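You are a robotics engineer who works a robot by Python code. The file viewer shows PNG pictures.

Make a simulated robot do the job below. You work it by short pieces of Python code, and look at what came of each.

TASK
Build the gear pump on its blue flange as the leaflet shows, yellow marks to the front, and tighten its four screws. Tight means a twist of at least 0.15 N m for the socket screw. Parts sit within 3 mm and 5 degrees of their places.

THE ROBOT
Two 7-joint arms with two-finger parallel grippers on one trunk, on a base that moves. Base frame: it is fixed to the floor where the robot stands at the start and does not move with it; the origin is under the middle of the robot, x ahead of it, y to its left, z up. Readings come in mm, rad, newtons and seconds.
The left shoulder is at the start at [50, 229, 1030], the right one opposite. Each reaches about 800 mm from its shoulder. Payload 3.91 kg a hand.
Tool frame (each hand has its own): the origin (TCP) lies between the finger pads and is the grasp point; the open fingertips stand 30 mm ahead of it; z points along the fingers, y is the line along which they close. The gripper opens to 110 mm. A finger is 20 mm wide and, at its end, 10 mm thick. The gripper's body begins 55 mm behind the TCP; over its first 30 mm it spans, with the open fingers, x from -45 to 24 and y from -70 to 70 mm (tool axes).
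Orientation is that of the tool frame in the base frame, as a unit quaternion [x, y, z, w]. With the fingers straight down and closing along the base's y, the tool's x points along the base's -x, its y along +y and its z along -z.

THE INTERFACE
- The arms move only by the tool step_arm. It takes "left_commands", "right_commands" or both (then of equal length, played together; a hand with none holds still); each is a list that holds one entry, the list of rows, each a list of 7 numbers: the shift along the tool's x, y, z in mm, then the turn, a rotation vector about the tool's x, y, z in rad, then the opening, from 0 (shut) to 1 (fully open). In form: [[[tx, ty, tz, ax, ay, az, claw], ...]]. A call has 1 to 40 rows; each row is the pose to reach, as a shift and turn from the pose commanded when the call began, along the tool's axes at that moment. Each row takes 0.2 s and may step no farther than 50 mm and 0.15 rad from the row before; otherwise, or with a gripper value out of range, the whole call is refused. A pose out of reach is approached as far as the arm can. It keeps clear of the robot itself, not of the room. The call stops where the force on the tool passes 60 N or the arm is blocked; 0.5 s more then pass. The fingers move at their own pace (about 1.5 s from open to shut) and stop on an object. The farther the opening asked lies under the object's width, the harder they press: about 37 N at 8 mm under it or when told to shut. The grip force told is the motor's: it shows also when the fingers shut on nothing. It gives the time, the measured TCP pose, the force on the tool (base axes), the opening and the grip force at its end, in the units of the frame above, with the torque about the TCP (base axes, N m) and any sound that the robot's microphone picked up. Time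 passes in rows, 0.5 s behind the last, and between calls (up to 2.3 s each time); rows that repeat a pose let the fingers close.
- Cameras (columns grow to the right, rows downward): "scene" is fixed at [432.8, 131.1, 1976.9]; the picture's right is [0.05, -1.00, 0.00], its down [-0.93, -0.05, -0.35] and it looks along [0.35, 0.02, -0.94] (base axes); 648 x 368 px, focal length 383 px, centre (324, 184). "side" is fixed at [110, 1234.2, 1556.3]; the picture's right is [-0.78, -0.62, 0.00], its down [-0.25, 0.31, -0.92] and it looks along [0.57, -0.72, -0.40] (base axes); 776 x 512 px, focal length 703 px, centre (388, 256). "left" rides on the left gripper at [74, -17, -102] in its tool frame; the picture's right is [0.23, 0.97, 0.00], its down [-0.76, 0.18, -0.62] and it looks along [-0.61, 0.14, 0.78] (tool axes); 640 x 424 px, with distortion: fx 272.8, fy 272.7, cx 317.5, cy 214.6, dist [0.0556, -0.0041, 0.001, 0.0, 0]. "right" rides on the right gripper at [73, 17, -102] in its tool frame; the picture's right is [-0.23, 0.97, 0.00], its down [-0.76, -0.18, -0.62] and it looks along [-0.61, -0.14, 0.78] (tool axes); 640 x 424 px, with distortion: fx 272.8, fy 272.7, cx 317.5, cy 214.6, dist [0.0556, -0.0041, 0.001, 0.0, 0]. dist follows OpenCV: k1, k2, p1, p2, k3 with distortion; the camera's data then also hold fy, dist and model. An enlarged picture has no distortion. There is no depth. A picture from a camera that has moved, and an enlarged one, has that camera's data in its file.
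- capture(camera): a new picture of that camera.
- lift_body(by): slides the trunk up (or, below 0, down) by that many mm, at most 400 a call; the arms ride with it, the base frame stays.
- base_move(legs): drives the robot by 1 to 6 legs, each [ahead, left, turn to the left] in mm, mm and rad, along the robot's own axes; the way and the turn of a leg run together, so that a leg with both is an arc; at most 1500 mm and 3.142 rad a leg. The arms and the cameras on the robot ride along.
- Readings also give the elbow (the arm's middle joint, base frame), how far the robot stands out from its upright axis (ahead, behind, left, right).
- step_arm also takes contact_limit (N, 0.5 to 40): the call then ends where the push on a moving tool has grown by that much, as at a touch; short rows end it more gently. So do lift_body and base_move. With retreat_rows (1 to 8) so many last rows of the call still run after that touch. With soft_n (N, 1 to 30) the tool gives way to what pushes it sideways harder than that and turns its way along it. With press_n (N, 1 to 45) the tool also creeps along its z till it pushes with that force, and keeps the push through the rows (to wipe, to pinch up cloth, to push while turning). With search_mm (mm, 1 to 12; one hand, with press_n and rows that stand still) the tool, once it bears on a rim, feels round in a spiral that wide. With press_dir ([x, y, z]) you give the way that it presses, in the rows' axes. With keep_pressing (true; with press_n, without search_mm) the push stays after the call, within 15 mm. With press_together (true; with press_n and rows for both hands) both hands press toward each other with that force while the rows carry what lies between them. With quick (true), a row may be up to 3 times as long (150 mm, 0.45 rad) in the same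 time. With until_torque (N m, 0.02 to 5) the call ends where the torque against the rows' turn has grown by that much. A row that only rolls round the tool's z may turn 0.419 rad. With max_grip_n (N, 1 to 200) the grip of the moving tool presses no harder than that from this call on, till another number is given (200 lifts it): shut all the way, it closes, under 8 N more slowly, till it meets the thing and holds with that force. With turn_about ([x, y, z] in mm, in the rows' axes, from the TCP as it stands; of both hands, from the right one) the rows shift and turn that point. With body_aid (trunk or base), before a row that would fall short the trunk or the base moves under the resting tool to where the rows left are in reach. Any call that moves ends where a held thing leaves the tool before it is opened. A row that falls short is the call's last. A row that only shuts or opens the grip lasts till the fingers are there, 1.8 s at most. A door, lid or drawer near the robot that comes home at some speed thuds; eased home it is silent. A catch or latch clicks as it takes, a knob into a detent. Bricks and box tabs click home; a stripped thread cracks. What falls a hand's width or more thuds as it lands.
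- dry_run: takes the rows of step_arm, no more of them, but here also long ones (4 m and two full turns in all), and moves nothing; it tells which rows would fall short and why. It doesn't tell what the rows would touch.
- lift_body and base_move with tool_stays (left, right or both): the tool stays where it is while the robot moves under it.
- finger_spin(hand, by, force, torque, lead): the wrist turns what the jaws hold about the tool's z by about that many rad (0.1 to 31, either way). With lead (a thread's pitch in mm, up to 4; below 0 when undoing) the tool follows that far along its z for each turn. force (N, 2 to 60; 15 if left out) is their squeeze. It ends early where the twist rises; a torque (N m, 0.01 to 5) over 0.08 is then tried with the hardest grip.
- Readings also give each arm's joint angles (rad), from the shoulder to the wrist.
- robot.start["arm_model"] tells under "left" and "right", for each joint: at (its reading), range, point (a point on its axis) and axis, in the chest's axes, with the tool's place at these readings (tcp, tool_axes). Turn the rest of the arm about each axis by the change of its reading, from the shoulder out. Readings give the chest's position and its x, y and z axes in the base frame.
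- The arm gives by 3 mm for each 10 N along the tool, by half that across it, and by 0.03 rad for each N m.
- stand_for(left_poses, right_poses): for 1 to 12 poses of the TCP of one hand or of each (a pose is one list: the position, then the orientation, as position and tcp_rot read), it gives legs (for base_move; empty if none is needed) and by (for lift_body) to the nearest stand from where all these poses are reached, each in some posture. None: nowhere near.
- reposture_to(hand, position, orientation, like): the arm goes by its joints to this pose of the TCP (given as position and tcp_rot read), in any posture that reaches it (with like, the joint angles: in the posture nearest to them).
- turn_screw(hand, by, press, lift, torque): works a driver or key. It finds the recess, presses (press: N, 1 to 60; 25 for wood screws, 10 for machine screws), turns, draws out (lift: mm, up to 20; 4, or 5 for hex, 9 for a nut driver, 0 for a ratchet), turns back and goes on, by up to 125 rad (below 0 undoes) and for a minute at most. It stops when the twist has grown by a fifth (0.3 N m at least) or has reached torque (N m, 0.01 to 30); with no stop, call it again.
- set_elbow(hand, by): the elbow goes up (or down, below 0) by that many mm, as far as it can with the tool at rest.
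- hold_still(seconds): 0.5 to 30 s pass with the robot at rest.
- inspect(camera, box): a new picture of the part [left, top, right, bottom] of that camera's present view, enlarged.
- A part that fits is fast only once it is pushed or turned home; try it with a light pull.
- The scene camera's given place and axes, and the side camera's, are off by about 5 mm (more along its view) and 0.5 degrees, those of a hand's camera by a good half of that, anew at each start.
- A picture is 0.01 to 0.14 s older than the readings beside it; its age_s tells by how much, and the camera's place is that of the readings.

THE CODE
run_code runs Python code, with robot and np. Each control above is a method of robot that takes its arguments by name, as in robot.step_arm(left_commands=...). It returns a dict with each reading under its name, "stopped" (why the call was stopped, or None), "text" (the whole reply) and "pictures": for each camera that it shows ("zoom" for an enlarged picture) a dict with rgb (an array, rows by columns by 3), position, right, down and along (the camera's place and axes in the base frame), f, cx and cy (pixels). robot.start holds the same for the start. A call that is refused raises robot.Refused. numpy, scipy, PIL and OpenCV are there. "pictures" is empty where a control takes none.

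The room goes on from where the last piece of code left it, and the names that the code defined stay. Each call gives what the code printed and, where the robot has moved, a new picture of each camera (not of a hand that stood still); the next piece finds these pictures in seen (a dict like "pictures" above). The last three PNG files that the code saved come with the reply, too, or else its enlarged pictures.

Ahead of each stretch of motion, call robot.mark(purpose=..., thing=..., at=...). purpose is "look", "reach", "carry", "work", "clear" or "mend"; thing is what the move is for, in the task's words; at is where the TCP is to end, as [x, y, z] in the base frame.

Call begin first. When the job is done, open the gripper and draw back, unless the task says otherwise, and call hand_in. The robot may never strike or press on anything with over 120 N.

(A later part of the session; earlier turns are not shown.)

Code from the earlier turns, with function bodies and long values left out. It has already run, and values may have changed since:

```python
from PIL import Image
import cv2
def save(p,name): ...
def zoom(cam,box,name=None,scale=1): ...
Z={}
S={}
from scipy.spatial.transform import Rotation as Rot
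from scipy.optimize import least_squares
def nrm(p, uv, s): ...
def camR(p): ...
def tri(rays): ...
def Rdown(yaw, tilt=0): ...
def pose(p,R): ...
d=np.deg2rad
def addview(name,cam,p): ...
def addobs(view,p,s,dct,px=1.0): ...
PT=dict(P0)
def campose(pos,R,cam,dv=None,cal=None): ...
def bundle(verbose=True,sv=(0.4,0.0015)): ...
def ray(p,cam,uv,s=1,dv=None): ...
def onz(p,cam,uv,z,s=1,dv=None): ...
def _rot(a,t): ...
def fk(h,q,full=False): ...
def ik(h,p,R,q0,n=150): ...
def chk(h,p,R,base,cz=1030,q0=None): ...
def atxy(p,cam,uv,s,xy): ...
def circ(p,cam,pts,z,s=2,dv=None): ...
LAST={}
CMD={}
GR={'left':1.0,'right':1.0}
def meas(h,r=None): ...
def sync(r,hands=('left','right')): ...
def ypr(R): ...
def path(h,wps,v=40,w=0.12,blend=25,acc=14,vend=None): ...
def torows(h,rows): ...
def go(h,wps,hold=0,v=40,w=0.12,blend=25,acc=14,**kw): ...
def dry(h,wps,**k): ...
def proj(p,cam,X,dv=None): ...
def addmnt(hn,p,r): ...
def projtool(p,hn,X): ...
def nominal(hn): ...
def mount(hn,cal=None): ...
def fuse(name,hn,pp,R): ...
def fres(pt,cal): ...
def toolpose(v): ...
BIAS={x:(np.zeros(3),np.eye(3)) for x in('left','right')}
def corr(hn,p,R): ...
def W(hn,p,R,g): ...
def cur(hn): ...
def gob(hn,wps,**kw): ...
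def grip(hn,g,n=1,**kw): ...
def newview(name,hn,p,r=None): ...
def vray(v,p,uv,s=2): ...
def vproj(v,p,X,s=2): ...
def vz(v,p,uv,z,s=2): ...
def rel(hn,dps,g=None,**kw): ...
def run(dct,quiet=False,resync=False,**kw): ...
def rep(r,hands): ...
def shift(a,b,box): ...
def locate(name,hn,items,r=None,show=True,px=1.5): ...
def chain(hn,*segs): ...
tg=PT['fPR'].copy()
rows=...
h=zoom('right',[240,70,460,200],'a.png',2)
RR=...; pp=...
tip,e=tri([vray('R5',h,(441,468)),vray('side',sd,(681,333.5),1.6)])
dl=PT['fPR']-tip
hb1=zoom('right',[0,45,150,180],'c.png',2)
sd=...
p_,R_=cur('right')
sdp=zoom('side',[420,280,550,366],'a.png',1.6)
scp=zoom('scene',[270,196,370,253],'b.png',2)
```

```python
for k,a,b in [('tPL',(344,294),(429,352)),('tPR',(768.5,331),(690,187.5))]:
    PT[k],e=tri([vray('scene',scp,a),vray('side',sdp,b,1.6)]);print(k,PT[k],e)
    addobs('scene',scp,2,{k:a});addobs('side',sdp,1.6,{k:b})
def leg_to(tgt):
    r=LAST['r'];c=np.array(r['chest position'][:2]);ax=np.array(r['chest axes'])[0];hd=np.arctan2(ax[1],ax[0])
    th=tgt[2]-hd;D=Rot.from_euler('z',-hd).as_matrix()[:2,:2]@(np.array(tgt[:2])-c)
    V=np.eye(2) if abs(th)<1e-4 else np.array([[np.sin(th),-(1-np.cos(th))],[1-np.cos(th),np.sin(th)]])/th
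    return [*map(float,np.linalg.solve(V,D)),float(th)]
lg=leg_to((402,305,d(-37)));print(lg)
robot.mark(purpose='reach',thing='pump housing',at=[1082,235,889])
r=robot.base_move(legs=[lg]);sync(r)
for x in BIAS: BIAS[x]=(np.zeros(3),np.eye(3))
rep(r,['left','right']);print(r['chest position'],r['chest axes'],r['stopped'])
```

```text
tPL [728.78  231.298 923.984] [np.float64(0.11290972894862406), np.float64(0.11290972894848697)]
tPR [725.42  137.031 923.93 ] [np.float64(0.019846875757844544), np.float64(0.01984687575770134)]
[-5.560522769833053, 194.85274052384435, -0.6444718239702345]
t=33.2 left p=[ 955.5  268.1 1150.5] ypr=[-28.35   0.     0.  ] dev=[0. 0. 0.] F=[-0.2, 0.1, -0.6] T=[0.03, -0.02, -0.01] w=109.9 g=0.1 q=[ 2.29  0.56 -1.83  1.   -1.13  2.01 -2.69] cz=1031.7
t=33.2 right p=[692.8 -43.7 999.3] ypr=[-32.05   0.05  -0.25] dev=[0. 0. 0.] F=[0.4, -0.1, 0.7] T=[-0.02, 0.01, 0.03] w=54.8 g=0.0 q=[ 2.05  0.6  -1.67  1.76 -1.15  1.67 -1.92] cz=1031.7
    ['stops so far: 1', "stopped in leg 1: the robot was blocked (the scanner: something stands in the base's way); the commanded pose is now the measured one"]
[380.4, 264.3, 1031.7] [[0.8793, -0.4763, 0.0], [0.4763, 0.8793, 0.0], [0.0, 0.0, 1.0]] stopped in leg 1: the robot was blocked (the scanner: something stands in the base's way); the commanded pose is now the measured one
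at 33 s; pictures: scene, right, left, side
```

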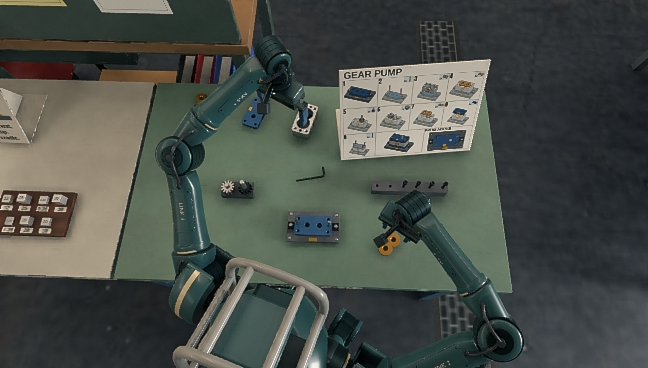

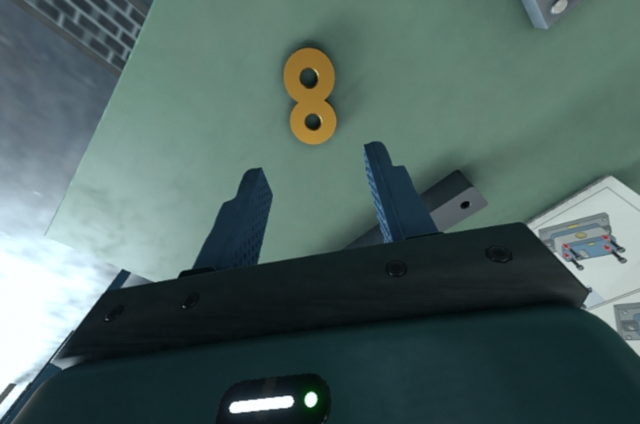

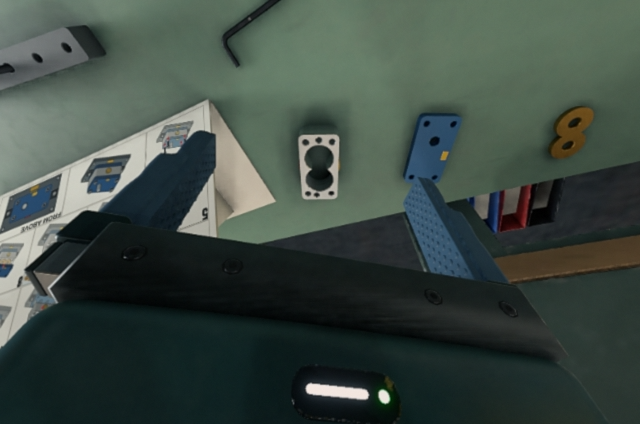

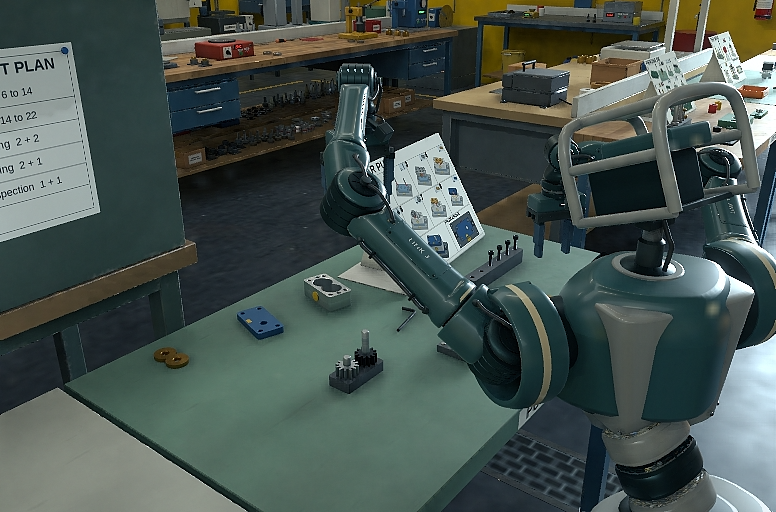

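```python
H3={}
H3['h']=zoom('left',[260,125,380,205],'a.png',2)
H3['c']=zoom('left',[390,90,610,200],'b.png',2)
H3['b']=zoom('right',[230,40,390,150],'c.png',2)
newview('L3','left',H3['h']);newview('R6','right',H3['b'])
B2=(380.4,264.3,np.arctan2(-0.4763,0.8793))
for hh,pp_,y in [('left',[1082,235,889],-14),('left',[1082,235,950],-14),('left',[1111,406,883],-17),('left',[725,185,990],91),('left',[830,454,925],91),('left',[830,454,925],0),('right',[686,-43,882],-41),('right',[725,185,945],-89)]:
    print(hh,pp_,y,chk(hh,pp_,Rdown(d(y)),B2))
```

```text
left [1082, 235, 889] -14 (array([ 1.69,  0.47, -1.67,  0.68, -1.47,  1.62, -2.68]), np.float64(0.0), np.float64(0.0), array([ 841.,  414., 1061.]))
left [1082, 235, 950] -14 (array([ 1.79,  0.41, -1.69,  0.57, -1.44,  1.72, -2.73]), np.float64(0.0), np.float64(0.0), array([ 835.,  399., 1092.]))
left [1111, 406, 883] -17 (array([ 1.69,  0.81, -1.66,  0.77, -1.51,  1.63, -2.98]), np.float64(0.0), np.float64(0.0), array([ 833.,  520., 1055.]))
left [725, 185, 990] 91 (array([ 2.15,  0.6 , -1.68,  2.04, -1.05,  1.56,  0.35]), np.float64(0.0), np.float64(0.0), array([ 807.,  474., 1174.]))
left [830, 454, 925] 91 (array([ 1.49,  1.59, -1.17,  2.21, -1.38,  1.82, -0.41]), np.float64(0.0), np.float64(0.0), array([ 691.,  709., 1037.]))
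left [830, 454, 925] 0 (array([ 1.47,  1.59, -1.16,  2.21, -1.38,  1.82, -2.  ]), np.float64(0.0), np.float64(0.0), array([ 691.,  709., 1037.]))
right [686, -43, 882] -41 (array([ 1.83,  0.65, -1.74,  1.92, -1.38,  1.49, -1.68]), np.float64(0.0), np.float64(0.0), array([ 453., -232., 1092.]))
right [725, 185, 945] -89 (array([ 2.03, -0.01, -1.68,  1.63, -1.12,  1.44, -0.49]), np.float64(0.0), np.float64(0.0), array([ 572.,  -72., 1165.]))
at 33 s; pictures: a.png, b.png, c.png
```

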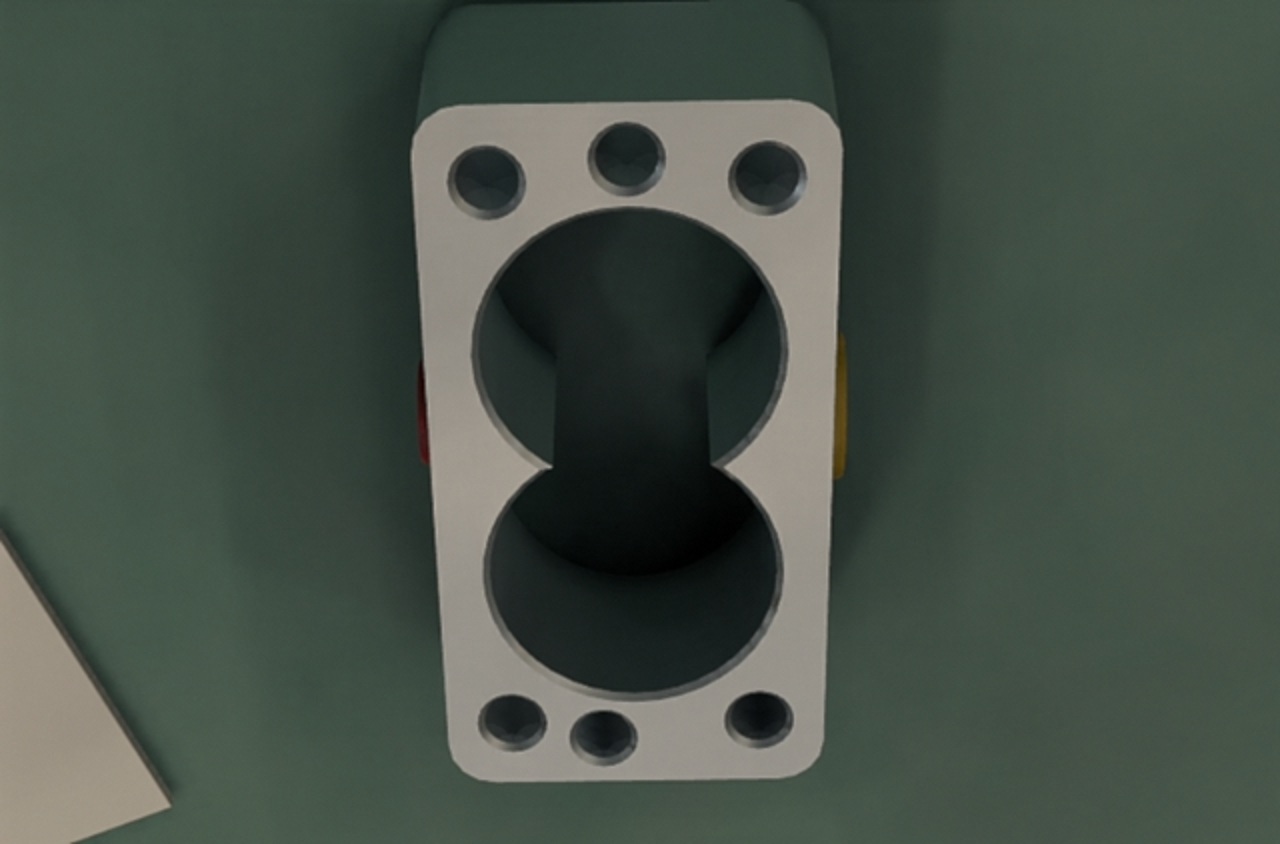

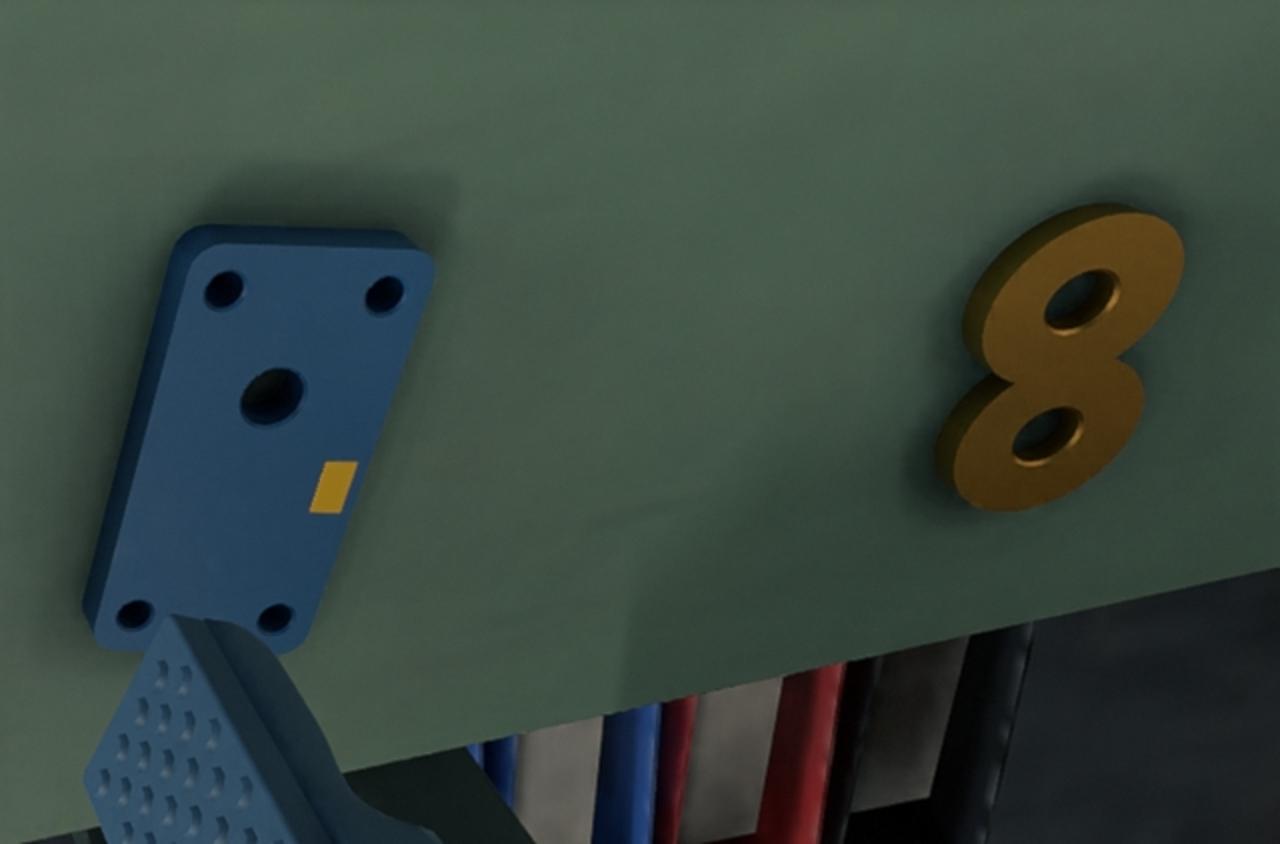

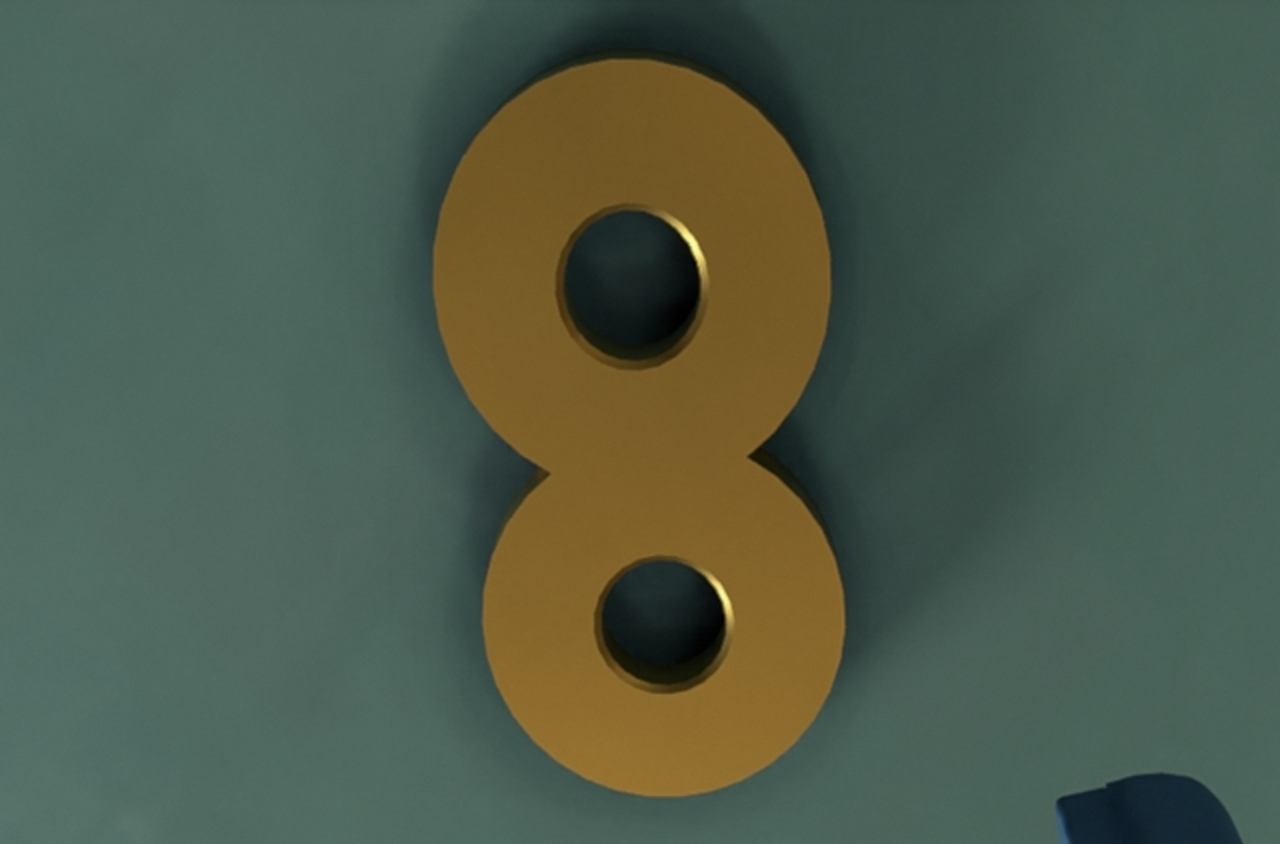

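```python
addobs('L3',H3['h'],2,{'hBR':(486.5,182.5),'hPR':(626.5,159),'hFR':(767.5,177.5),'hBL':(512,723),'hPL':(603.5,738),'hFL':(759,719)},1.5)
addobs('L3',H3['c'],2,{'cBR':(223.5,290),'cFR':(383.5,295.5),'cS':(272,397),'cBL':(133.5,615),'cFL':(275,618.5),'b2b':(1082,302.5),'b2a':(1048.5,436.5)},1.3)
addobs('R6',H3['b'],2,{'b1b':(633,287.5),'b1a':(664.5,625)},2)
s=bundle(sv=(0.55,0.0013))
LOC={'BL':(19,44),'PL':(5,47),'FL':(-19,44),'L':(0,18),'R':(0,-18),'S':(0,-18),'BR':(19,-44),'PR':(0,-47),'FR':(-19,-44)}
def fit2(names,loc):
    A=np.array(loc,float);B=np.array([PT[k][:2] for k in names]);a=A-A.mean(0);b=B-B.mean(0)
    th=np.arctan2((a[:,0]*b[:,1]-a[:,1]*b[:,0]).sum(),(a*b).sum());Rm=Rot.from_euler('z',th).as_matrix()[:2,:2]
    t=B.mean(0)-Rm@A.mean(0);return np.r_[t,np.mean([PT[k][2] for k in names])],th,((B-t)@Rm-A).round(2).tolist()
def poses():
    global FC,FY,HC,HY,CC,CY
    FC,FY,e=fit2(['f'+k for k in['BL','PL','FL','L','R','BR','PR','FR']],[LOC[k] for k in['BL','PL','FL','L','R','BR','PR','FR']]);print('flange',FC,np.rad2deg(FY),e)
    HC,HY,e=fit2(['h'+k for k in['BL','PL','FL','BR','PR','FR']],[LOC[k] for k in['BL','PL','FL','BR','PR','FR']]);print('housing',HC,np.rad2deg(HY),e)
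    CC,CY,e=fit2(['c'+k for k in['BL','FL','BR','S','FR']],[LOC[k] for k in['BL','FL','BR','S','FR']]);print('cover',CC,np.rad2deg(CY),e)
poses()
for k in ['b1a','b1b','b2a','b2b','tPL','tPR','drv','idl']: print(k,PT[k])
for c,v in [('left','L3'),('right','R6')]:
    pp,RR=toolpose(v);print(c,pp,ypr(RR),CMD[c][0]);CMD[c]=(pp,RR)
print('table',tri([vray('scene',Z['fl'],(220,590)),vray('side',S['fl'],(553,731),1.6)]),tri([vray('scene',Z['fl'],(892,613)),vray('side',S['fl'],(933,413),1.6)]))
print('hous outline',[(Rot.from_euler('z',-HY).apply(vz('L3',H3['h'],uv,HC[2])-HC)).round(1) for uv in[(412,160),(843,160),(620,102),(640,780)]],[(Rot.from_euler('z',-HY).apply(vz('L3',H3['h'],uv,HC[2]-18)-HC)).round(1) for uv in[(417,405),(847,400),(846,335),(843,477)]])
Rh=Rdown(HY+np.pi/2)
dry('left',[([1060,240,990],Rh,0.75),([HC[0],HC[1],935],Rh,0.72),([HC[0],HC[1],889],Rh,0.72)])
```

```text
scene [ 2.8  -0.76 -2.49] [ 0.4   -0.421  0.089]
side [-1.78  0.15  0.15] [ 0.03  -0.037  0.01 ]
left [ 0.51  1.11 -4.7 ] [ 0.131 -0.257 -0.036]
right [ 2.39  0.92 -2.26] [ 0.17  -0.429  0.286]
scene rms 0.47 [] 
side rms 0.41 [] 
L0 rms 0.59 [] (array([ 0.04, -0.81, -0.57]), array([-0.02,  0.02, -0.04]))
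R0 rms 0.61 [] (array([0.31, 0.  , 0.33]), array([ 0.03, -0.04, -0.02]))
R1 rms 0.36 [] (array([-0.05,  0.04,  0.13]), array([ 0.03, -0.  , -0.07]))
L1 rms 0.45 [] (array([-0.43, -0.26,  0.08]), array([-0.03,  0.04, -0.  ]))
R2 rms 0.36 [] (array([-0.34, -0.12, -0.18]), array([-0.03,  0.01,  0.04]))
L2 rms 0.28 [] (array([-0.04,  0.2 , -0.32]), array([0.03, 0.  , 0.01]))
R3 rms 0.54 [] (array([-0.12,  0.5 , -0.13]), array([-0.02,  0.04,  0.01]))
R5 rms 0.45 [] (array([-0.03,  0.26,  0.41]), array([ 0.01,  0.01, -0.01]))
L3 rms 0.32 [] (array([0.84, 0.25, 0.14]), array([-0.  , -0.05, -0.02]))
R6 rms 0.16 [] (array([-0.07, -0.14,  0.05]), array([-0.01,  0.  ,  0.  ]))
flange [724.181 184.399 880.366] 1.1142802196365031 [[0.0, -0.04], [0.09, -0.04], [-0.03, 0.05], [-0.1, 0.06], [-0.1, 0.04], [0.05, -0.02], [0.03, -0.05], [0.05, -0.0]]
housing [1081.784  234.68   885.941] -104.44646616629645 [[0.05, 0.02], [0.03, 0.1], [-0.07, 0.01], [0.04, -0.03], [-0.07, -0.03], [0.01, -0.07]]
cover [1111.404  405.29   863.317] -107.07475919468303 [[-0.02, 0.04], [0.02, 0.03], [0.01, -0.04], [-0.02, -0.02], [0.01, -0.02]]
b1a [698.965 -55.245 857.592]
b1b [671.72  -31.73  857.583]
b2a [1159.47   600.432  857.62 ]
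b2b [1123.576  599.395  857.573]
tPL [728.53  231.168 924.169]
tPR [725.186 136.966 924.12 ]
drv [830.016 400.634 933.454]
idl [828.938 452.715 905.495]
left [ 956.623  267.543 1151.26 ] [-28.319  -0.1     0.041] [ 955.5  268.1 1150.5]
right [ 692.54   -43.887 1000.517] [-32.185   0.073  -0.24 ] [692.8 -43.7 999.3]
table (array([676.853, 261.318, 849.961]), [np.float64(0.23933292969299794), np.float64(0.23933292969308542)]) (array([679.812, 105.651, 850.207]), [np.float64(0.17414900924683624), np.float64(0.17414900924702464)])
hous outline [array([ 28.9, -47.4,   0. ]), array([-29.1, -46.5,   0. ]), array([  0.8, -55. ,   0. ]), array([-0.6, 55.2,  0. ])] [array([ 32. ,  -1.2, -18. ]), array([-32.2,  -1. , -18. ]), array([-31.8, -11.6, -18. ]), array([-32.1,  12. , -18. ])]
10 every row is in reach
at 33 s; pictures: scene, side
```

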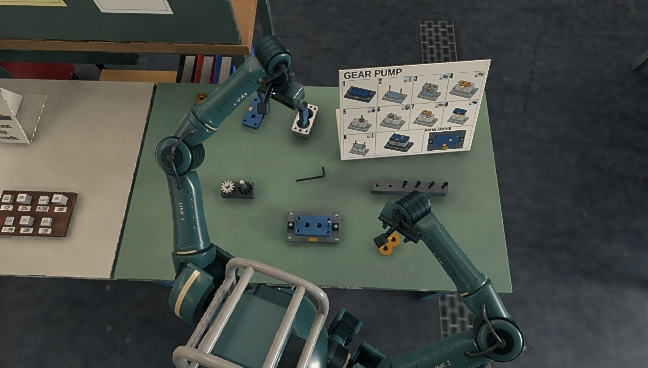

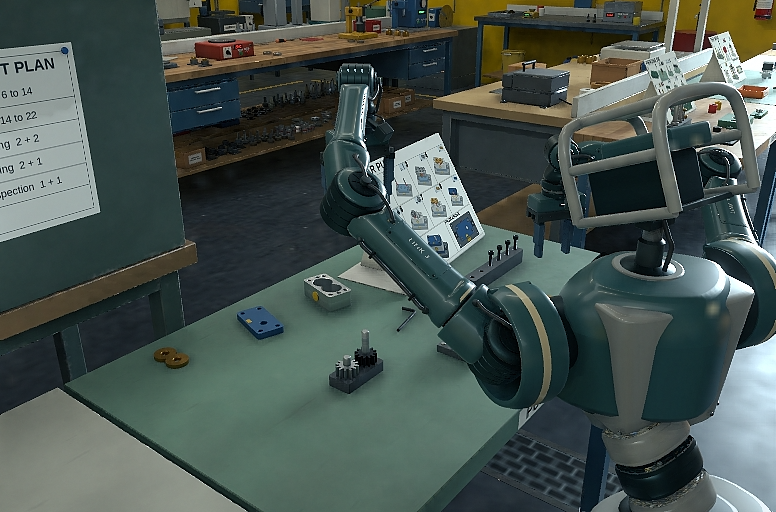

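```python
robot.mark(purpose='reach',thing='pump housing',at=[1081.8,234.7,888])
r=gob('left',[([1055,242,995],Rh,0.78),([HC[0],HC[1],945],Rh,0.73),([HC[0],HC[1],888],Rh,0.73)],blend=14)
h=zoom('left',[170,20,470,290],'a.png',2)
sd=zoom('side',[268,242,398,328],'b.png',1.6)
```

```text
t=35.8 left p=[1081.7  235.4  887.9] ypr=[-14.59  -0.08   0.24] dev=[-0.1  0.7 -0.1] F=[-0.2, 0.0, 0.1] T=[-0.01, 0.02, 0.01] w=80.6 g=0.1 q=[ 1.77  0.44 -1.94  0.67 -1.24  1.54 -2.71] cz=1028.6
    ['stops so far: 1']
at 36 s; pictures: scene, left, side, a.png, b.png
```

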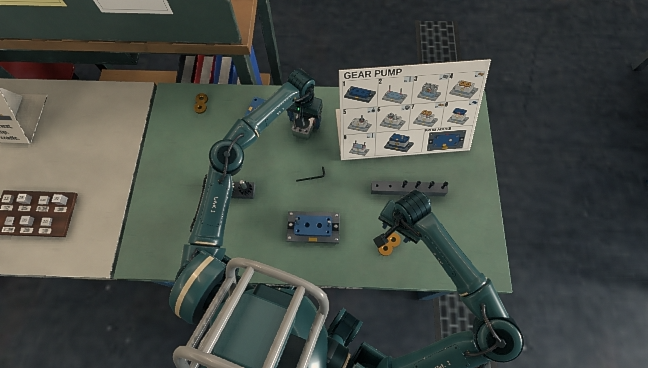

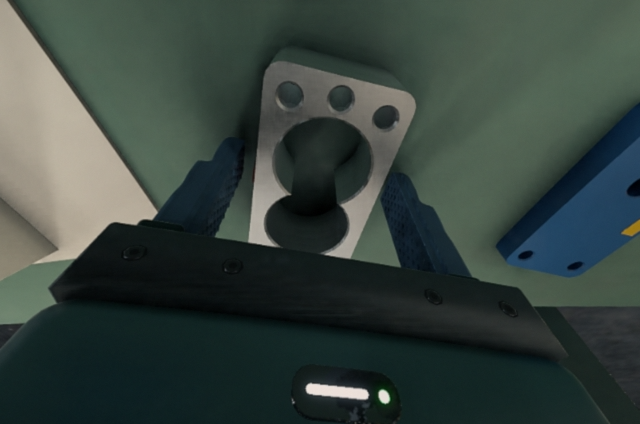

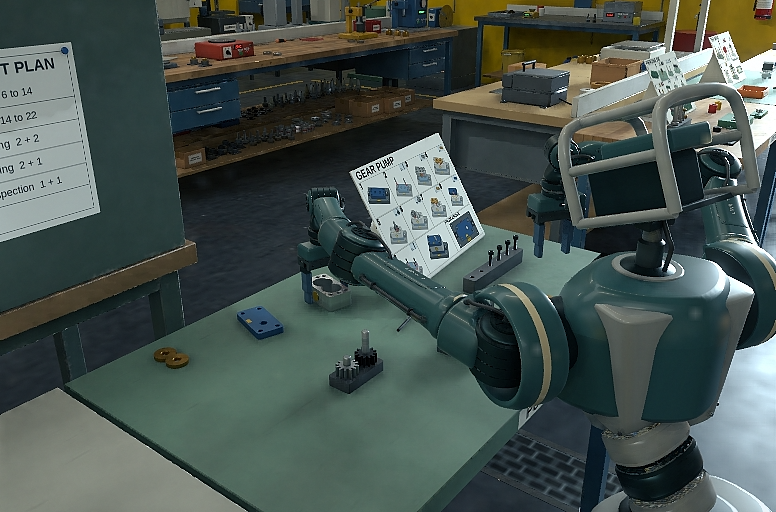

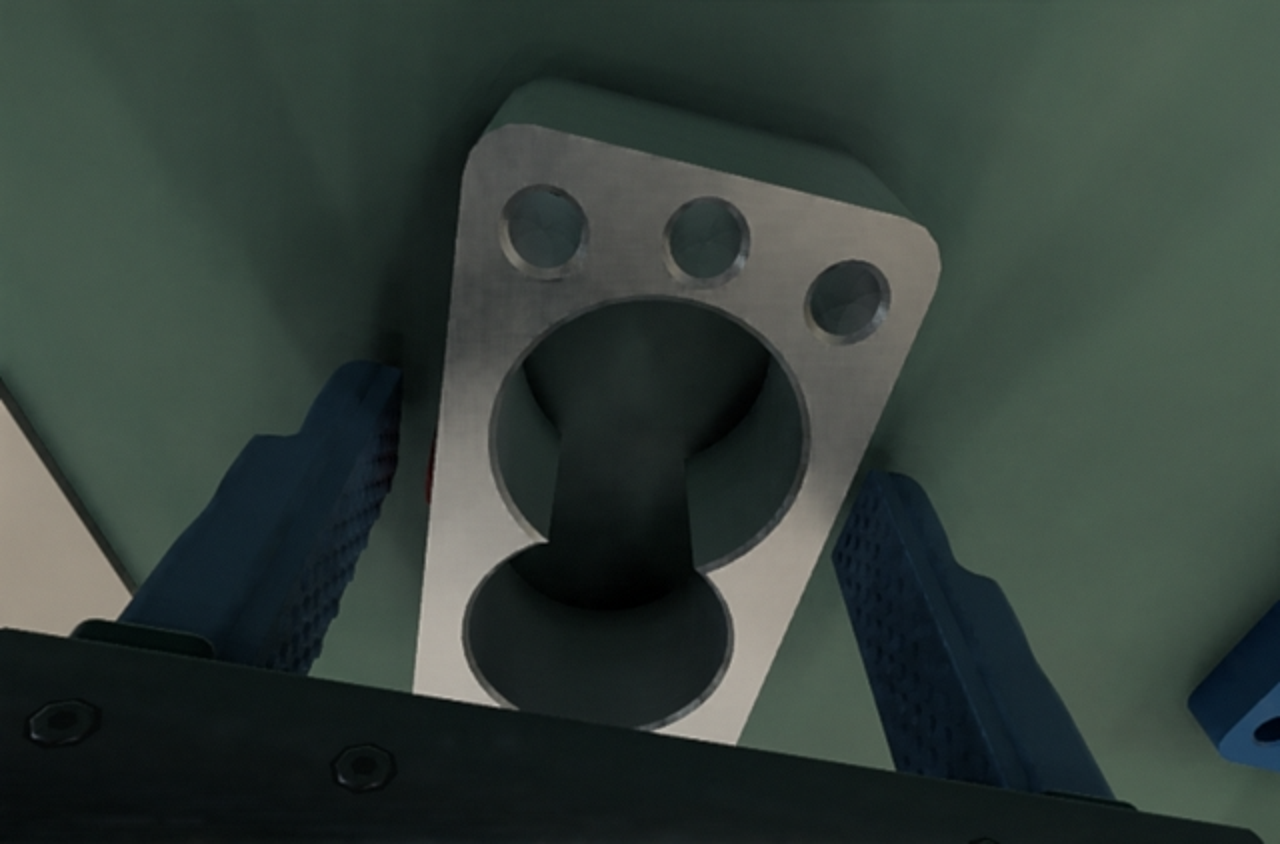

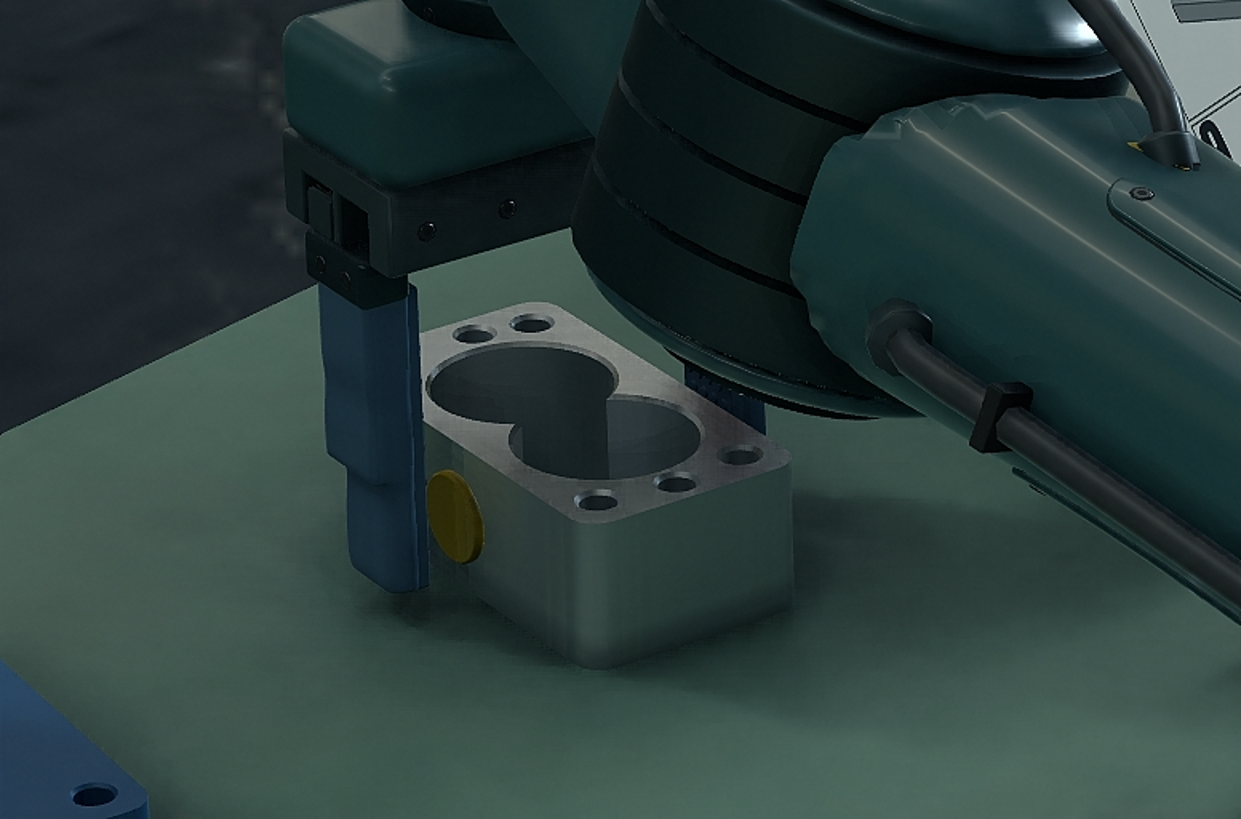

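```python
pp,RR=locate('L4','left',[(h,{'hBR':(544,233),'hPR':(706.5,241.5),'hFR':(847,302.5)})])
print(RR.T@(HC-pp));corr('left',pp,RR)
r=grip('left',0.0)
HG1=zoom('left',[230,50,450,200],'a.png',2)
HG2=zoom('left',[215,140,415,275],'b.png',2)
rHG=r
```

```text
L4 tool [1082.74  236.22  887.79] [-14.57  -0.14   0.25] dv [0.23 0.55 0.03] [ 0.   -0.   -0.02] res px {'hBR': [0.3, -1.2], 'hPR': [0.2, 1.6], 'hFR': [-0.1, -0.2]}
[ 0.541 -1.743  1.838]
t=36.9 left p=[1081.4  234.9  888.1] ypr=[-14.59   0.13   0.1 ] dev=[-1.3 -1.3  0.3] F=[-0.5, -0.4, 0.3] T=[-0.02, 0.1, 0.03] w=62.6 g=36.3 q=[ 1.77  0.44 -1.94  0.66 -1.24  1.55 -2.72] cz=1028.6
    ['stops so far: 1']
at 37 s; pictures: scene, left, side, a.png, b.png
```

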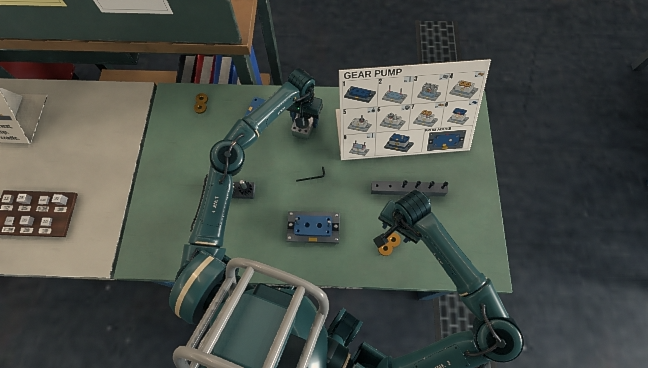

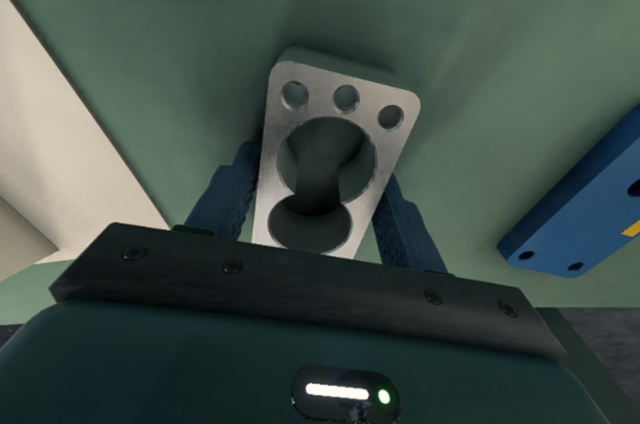

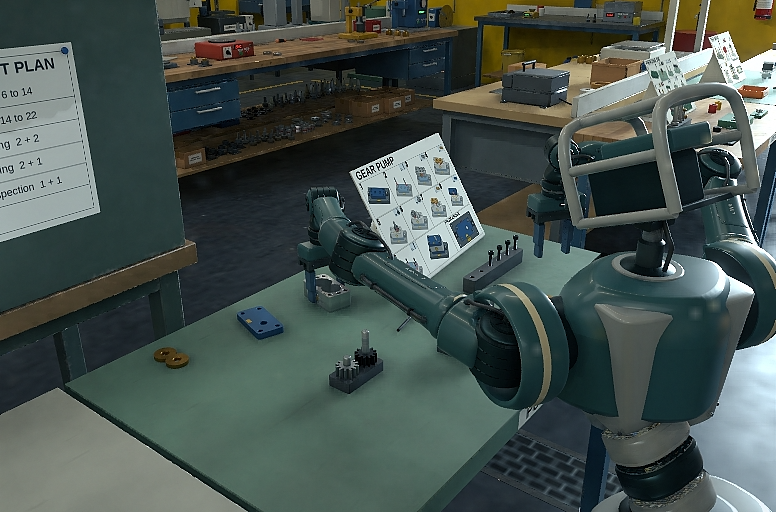

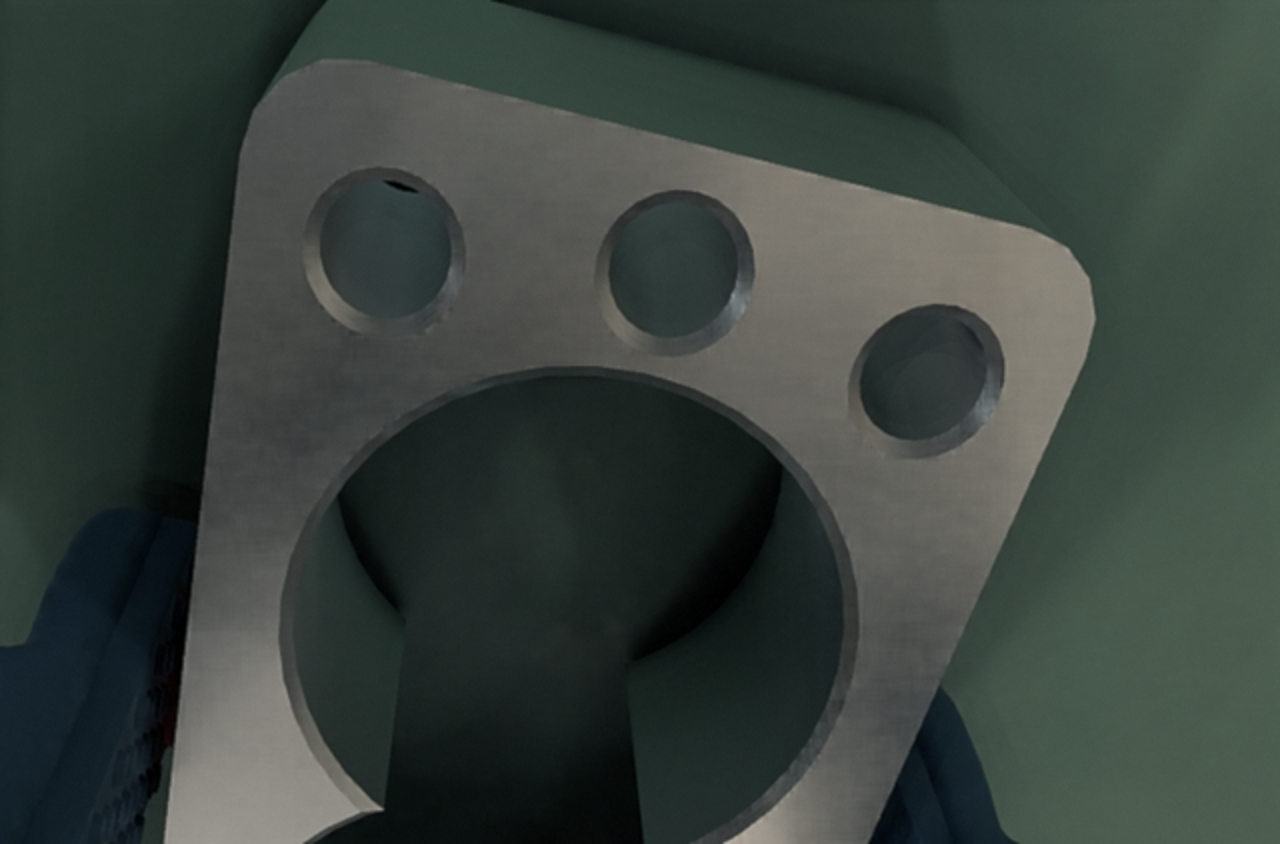

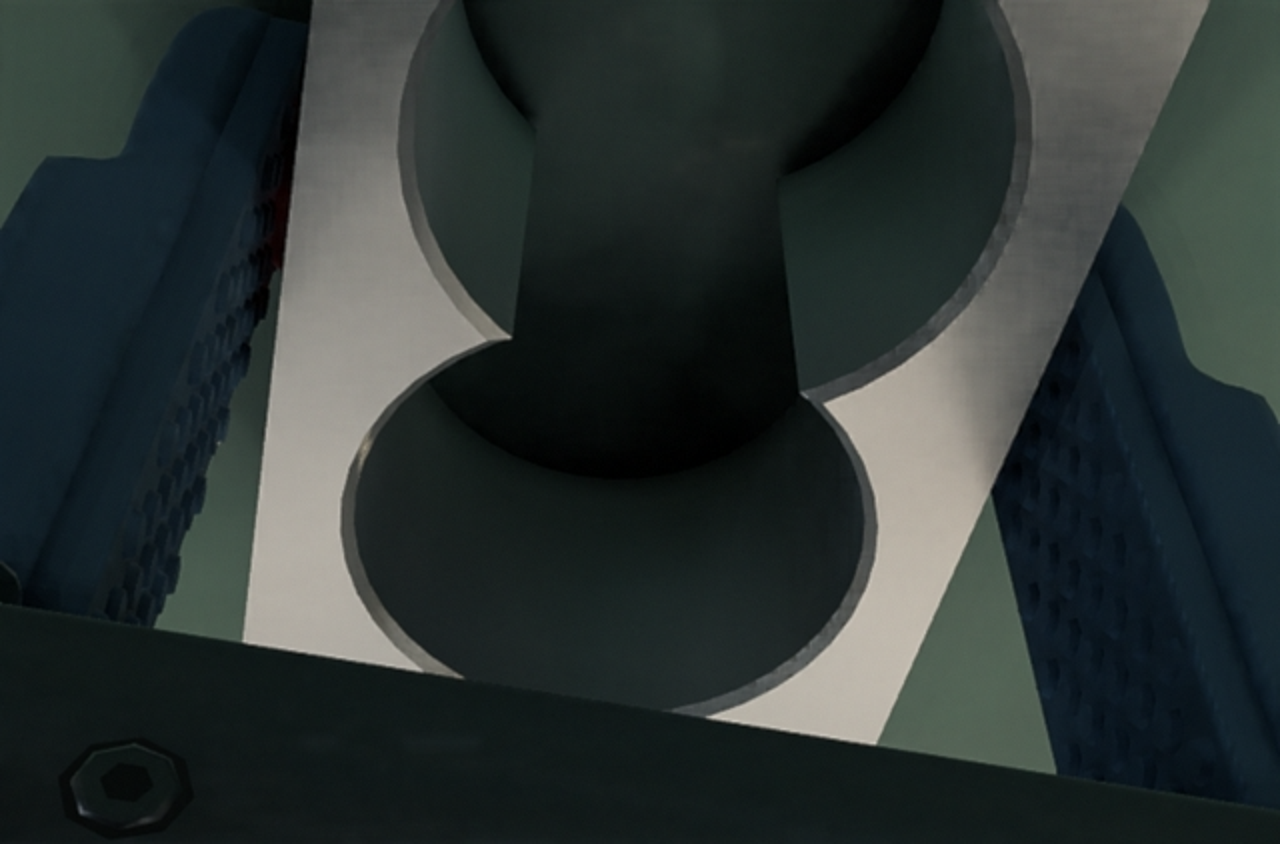

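```python
from scipy.ndimage import map_coordinates,gaussian_filter
def arc(c,rad,z,a0=0,a1=360,n=40,g=None):
    t=np.deg2rad(np.linspace(a0,a1,n,endpoint=(a1-a0)<360));N=np.c_[np.cos(t),np.sin(t),0*t]
    return [(np.r_[c,z]+rad*x,x,g) for x in N]
def line(a,b,z,nv,n=30,g=None):
    return [(np.r_[np.array(a)*(1-u)+np.array(b)*u,z],np.r_[nv,0.],g) for u in np.linspace(0,1,n)]
def pproj(p,cp,X):
    q=(X-cp[1-1])@cp[1];return q[:,:2]/q[:,2:]*p['f']+[p['cx']-0.5,p['cy']-0.5]
def edgefit(views,model,t0,Rr0,sig=(3,3,3,.03,.03,.05),wins=(7,4,2.5,2),name=None,gs=0.3,minG=3.0,show=True,gain=1.0):
    """views: [(picture,(o,R))]; model: [(X,N,group)]; returns pose of the model"""
    X=np.array([m[0] for m in model]);N=np.array([m[1] for m in model]);G=[m[2] for m in model];gn=sorted({g for g in G if g});gi=np.array([gn.index(g) if g else -1 for g in G])
    x=np.zeros(6+len(gn));ims=[np.stack([gaussian_filter(p['rgb'][...,c].astype(float),0.7) for c in range(3)]) for p,_ in views]
    def pts(x,eps=0):
        off=np.r_[x[6:],0][gi]+eps;return t0+x[:3]+(X+N*off[:,None])@(Rot.from_rotvec(x[3:6]).as_matrix()@Rr0).T
    Tn=np.cross(N,[0,0,1.])
    for w in wins:
        M=[]
        for (p,cp),im in zip(views,ims):
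            Xw=pts(x);u=pproj(p,cp,Xw);t=pproj(p,cp,Xw+0.1*Tn@Rr0.T)-u;t/=np.linalg.norm(t,axis=1)[:,None];n=np.c_[-t[:,1],t[:,0]]
            ss=np.arange(-w-1,w+1.01,0.25);Q=u[:,None]+ss[None,:,None]*n[:,None]
            pr=np.mean([np.stack([map_coordinates(c,[(Q+k*t[:,None])[...,1],(Q+k*t[:,None])[...,0]],order=1,mode='nearest') for c in im]) for k in(-1.5,0,1.5)],axis=0)
            g=np.linalg.norm(pr[...,8:]-pr[...,:-8],axis=0)/2;s2=ss[4:-4];j=(g*np.exp(-0.5*(s2/w)**2)).argmax(1)
            jj=np.clip(j[:,None]+np.arange(-3,4),0,len(s2)-1);gg=np.take_along_axis(g,jj,1);j2=jj[np.arange(len(j)),gg.argmax(1)]
            Hh,Ww=p['rgb'].shape[:2]
            ok=(u[:,0]>w+2)&(u[:,0]<Ww-w-3)&(u[:,1]>w+2)&(u[:,1]<Hh-w-3)&(g[np.arange(len(j)),j2]>minG)&(j2>0)&(j2<len(s2)-1)
            M.append((ok,u+s2[j2][:,None]*n,n))
        def res(x):
            return np.concatenate([((pproj(p,cp,pts(x))-e)*n).sum(1)[ok]/0.6 for (p,cp),(ok,e,n) in zip(views,M)]+[x[:6]/np.array(sig),x[6:]/gs])
        s=least_squares(lambda x:(lambda r_,k:np.r_[np.sign(r_[:-k])*np.sqrt(np.log1p(r_[:-k]**2)),r_[-k:]])(res(x),len(x)),x,x_scale=[1,1,1,.01,.01,.01]+[1]*len(gn));x=s.x
    rr=res(x)[:-len(x)]*0.6
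    if show: print('edges',len(rr),'median px',np.median(np.abs(rr)).round(2),'inl',(np.abs(rr)<1).mean().round(2),dict(zip(gn,x[6:].round(2).tolist())))
    if name:
        for i,((p,cp),(ok,e,n)) in enumerate(zip(views,M)):
            im=np.clip(np.array(Image.fromarray(p['rgb']).resize((p['rgb'].shape[1]*2,p['rgb'].shape[0]*2),Image.BICUBIC))*float(gain),0,255).astype(np.uint8)
            for (a,b),o in zip((pproj(p,cp,pts(x))+0.5)*2-0.5,ok):
                if abs(a)<5000 and abs(b)<5000: cv2.circle(im,(int(round(a)),int(round(b))),1,(255,0,0) if o else (0,255,255),-1)
            Image.fromarray(im).save(name+str(i)+'.png')
    return t0+x[:3],Rot.from_rotvec(x[3:6]).as_matrix()@Rr0
def eul(R): return np.rad2deg(Rot.from_matrix(R).as_euler('ZYX')).round(2)
Rz=lambda a:Rot.from_euler('z',a).as_matrix()
HM=line((29,-46),(29,30),0,(1,0),60,'w')+line((-29,-46),(-29,30),0,(-1,0),60,'w')+line((-20,-55),(20,-55),0,(0,-1),30,'l')
HM+=arc(LOC['BR'],4.25,-1,g='s')+arc(LOC['FR'],4.25,-1,g='s')+arc(LOC['PR'],4.1,-1,g='p')+arc((0,-18),21.5,-1,130,410,70,'b')+arc((0,18),21.5,-1,-50,40,25,'b')+arc((0,18),21.5,-1,140,230,25,'b')
pp,RR=meas('left',rHG);ml=mount('left')
t0=np.array([0.5,0,1.9]);Rr0=RR.T@Rz(HY)
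tH,RH=edgefit([(HG1,ml),(HG2,ml)],HM,t0,Rr0,name='f')
print(tH,eul(RR@RH),np.rad2deg(HY))
```

```text
edges 456 median px 0.02 inl 1.0 {'b': -0.17, 'l': -0.01, 'p': 0.21, 's': 0.11, 'w': 0.04}
[ 0.896 -0.096  1.78 ] [-104.58   -0.03    0.12] -104.44646616629645
at 37 s; pictures: f0.png, f1.png
```

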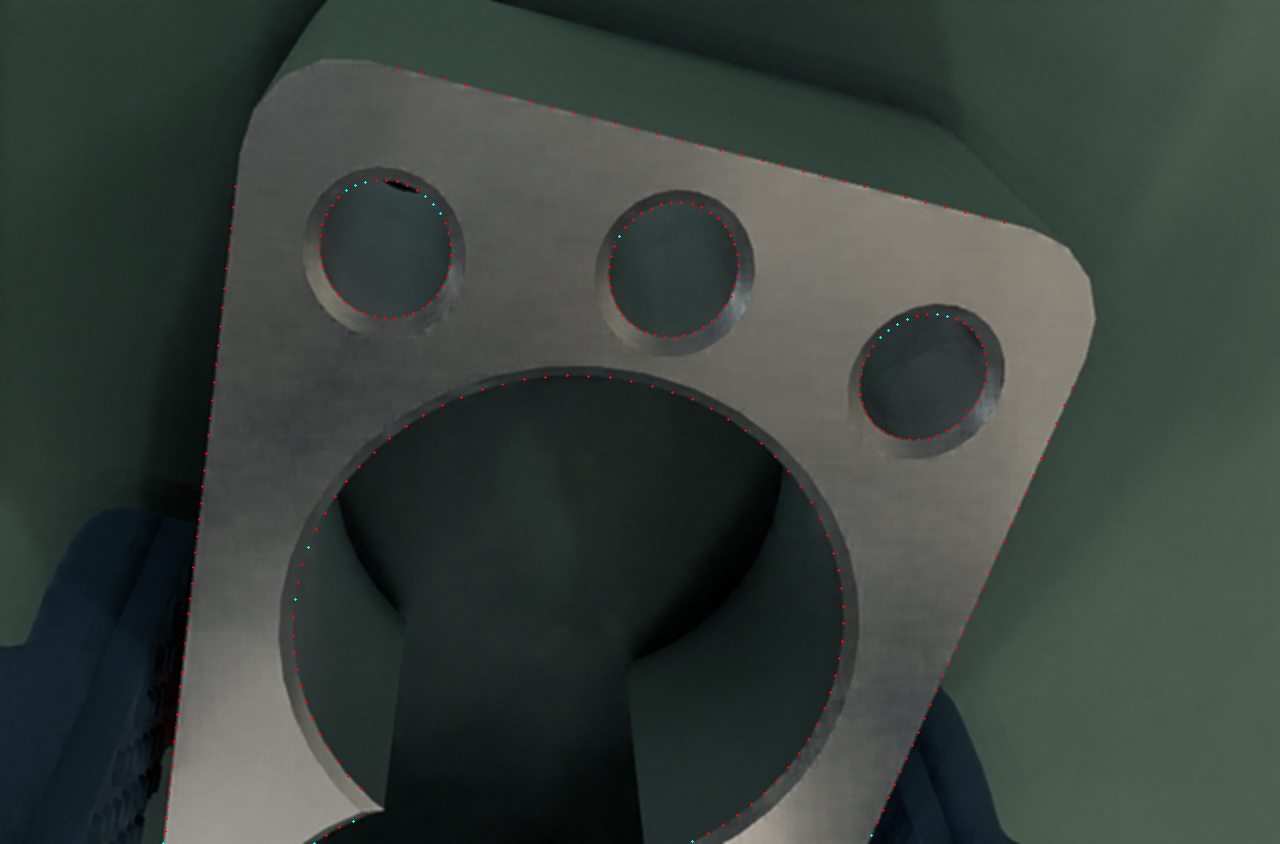

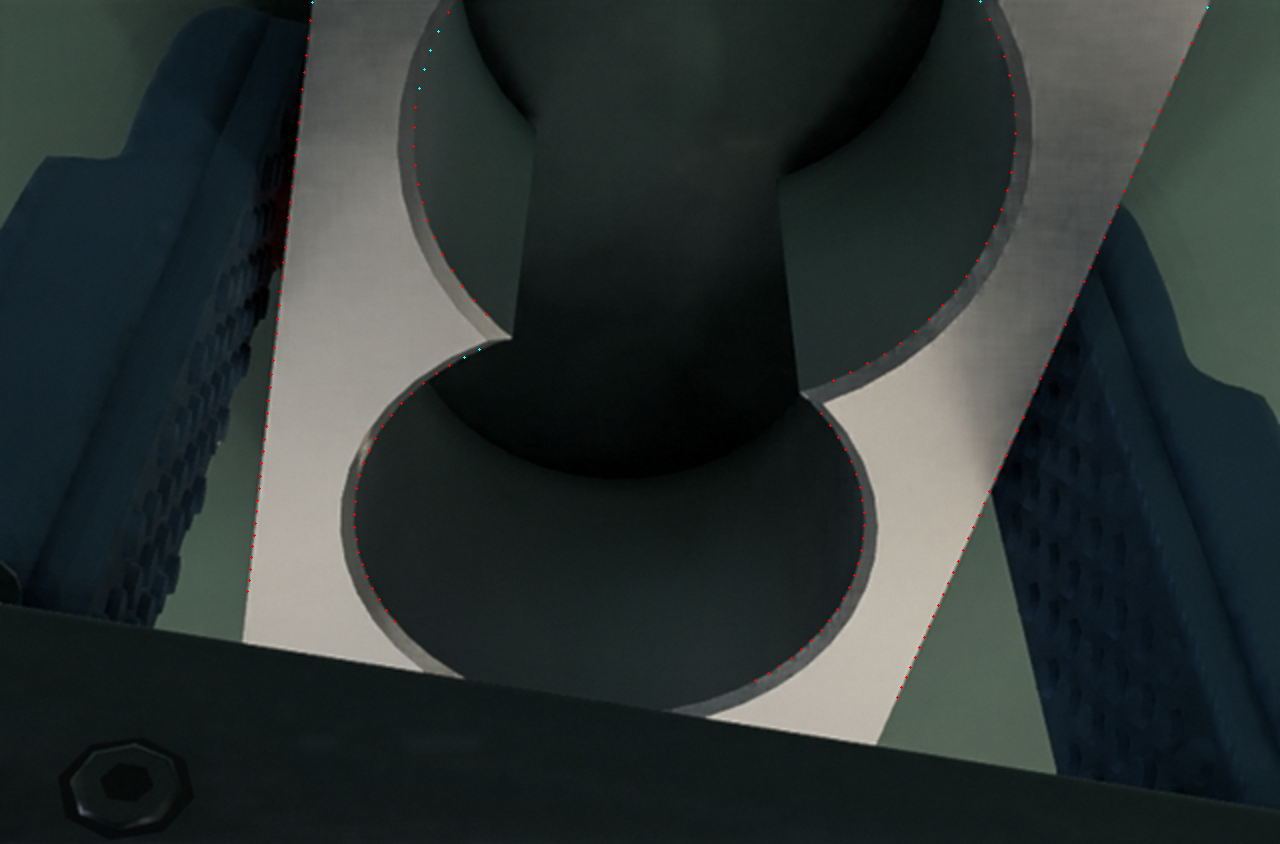

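```python
def toolfor(pW,RW,tL,RL):
    Rt=RW@RL.T;return np.array(pW)-Rt@tL,Rt
BIAS['left']=(np.zeros(3),np.eye(3))
pT,RT=toolfor([FC[0],FC[1],924.1+7+36],Rz(FY),tH,RH);print(pT,ypr(RT))
robot.mark(purpose='carry',thing='pump housing',at=[float(pT[0]),float(pT[1]),918])
p_,R_=cur('left')
wps=[(p_+[0,0,25],R_,0),([1020,240,965],R_,0),([900,228,992],Rdown(d(25)),0),(pT+[0,0,26],RT,0),(pT,RT,0)]
dry('left',wps,blend=16)
r=gob('left',wps,blend=16,hold=2,v=36,w=0.11)
A1=zoom('left',[230,50,450,200],'a.png',2)
A2=zoom('left',[215,140,415,275])
A3=zoom('left',[170,20,470,290],'b.png',2)
```

```text
[724.071 185.3   968.876] [91.103  0.251  0.128]
22 every row is in reach
t=42.0 left p=[725.1 185.  970.1] ypr=[90.81  0.08  0.24] dev=[ 1.  -0.3  1.2] F=[-0.2, -0.9, -2.8] T=[0.0, 0.05, -0.02] w=62.6 g=36.5 q=[ 2.41  0.53 -2.03  2.07 -0.92  1.29  0.22] cz=1030.3
    ['stops so far: 1']
at 42 s; pictures: scene, left, side, a.png, b.png
```

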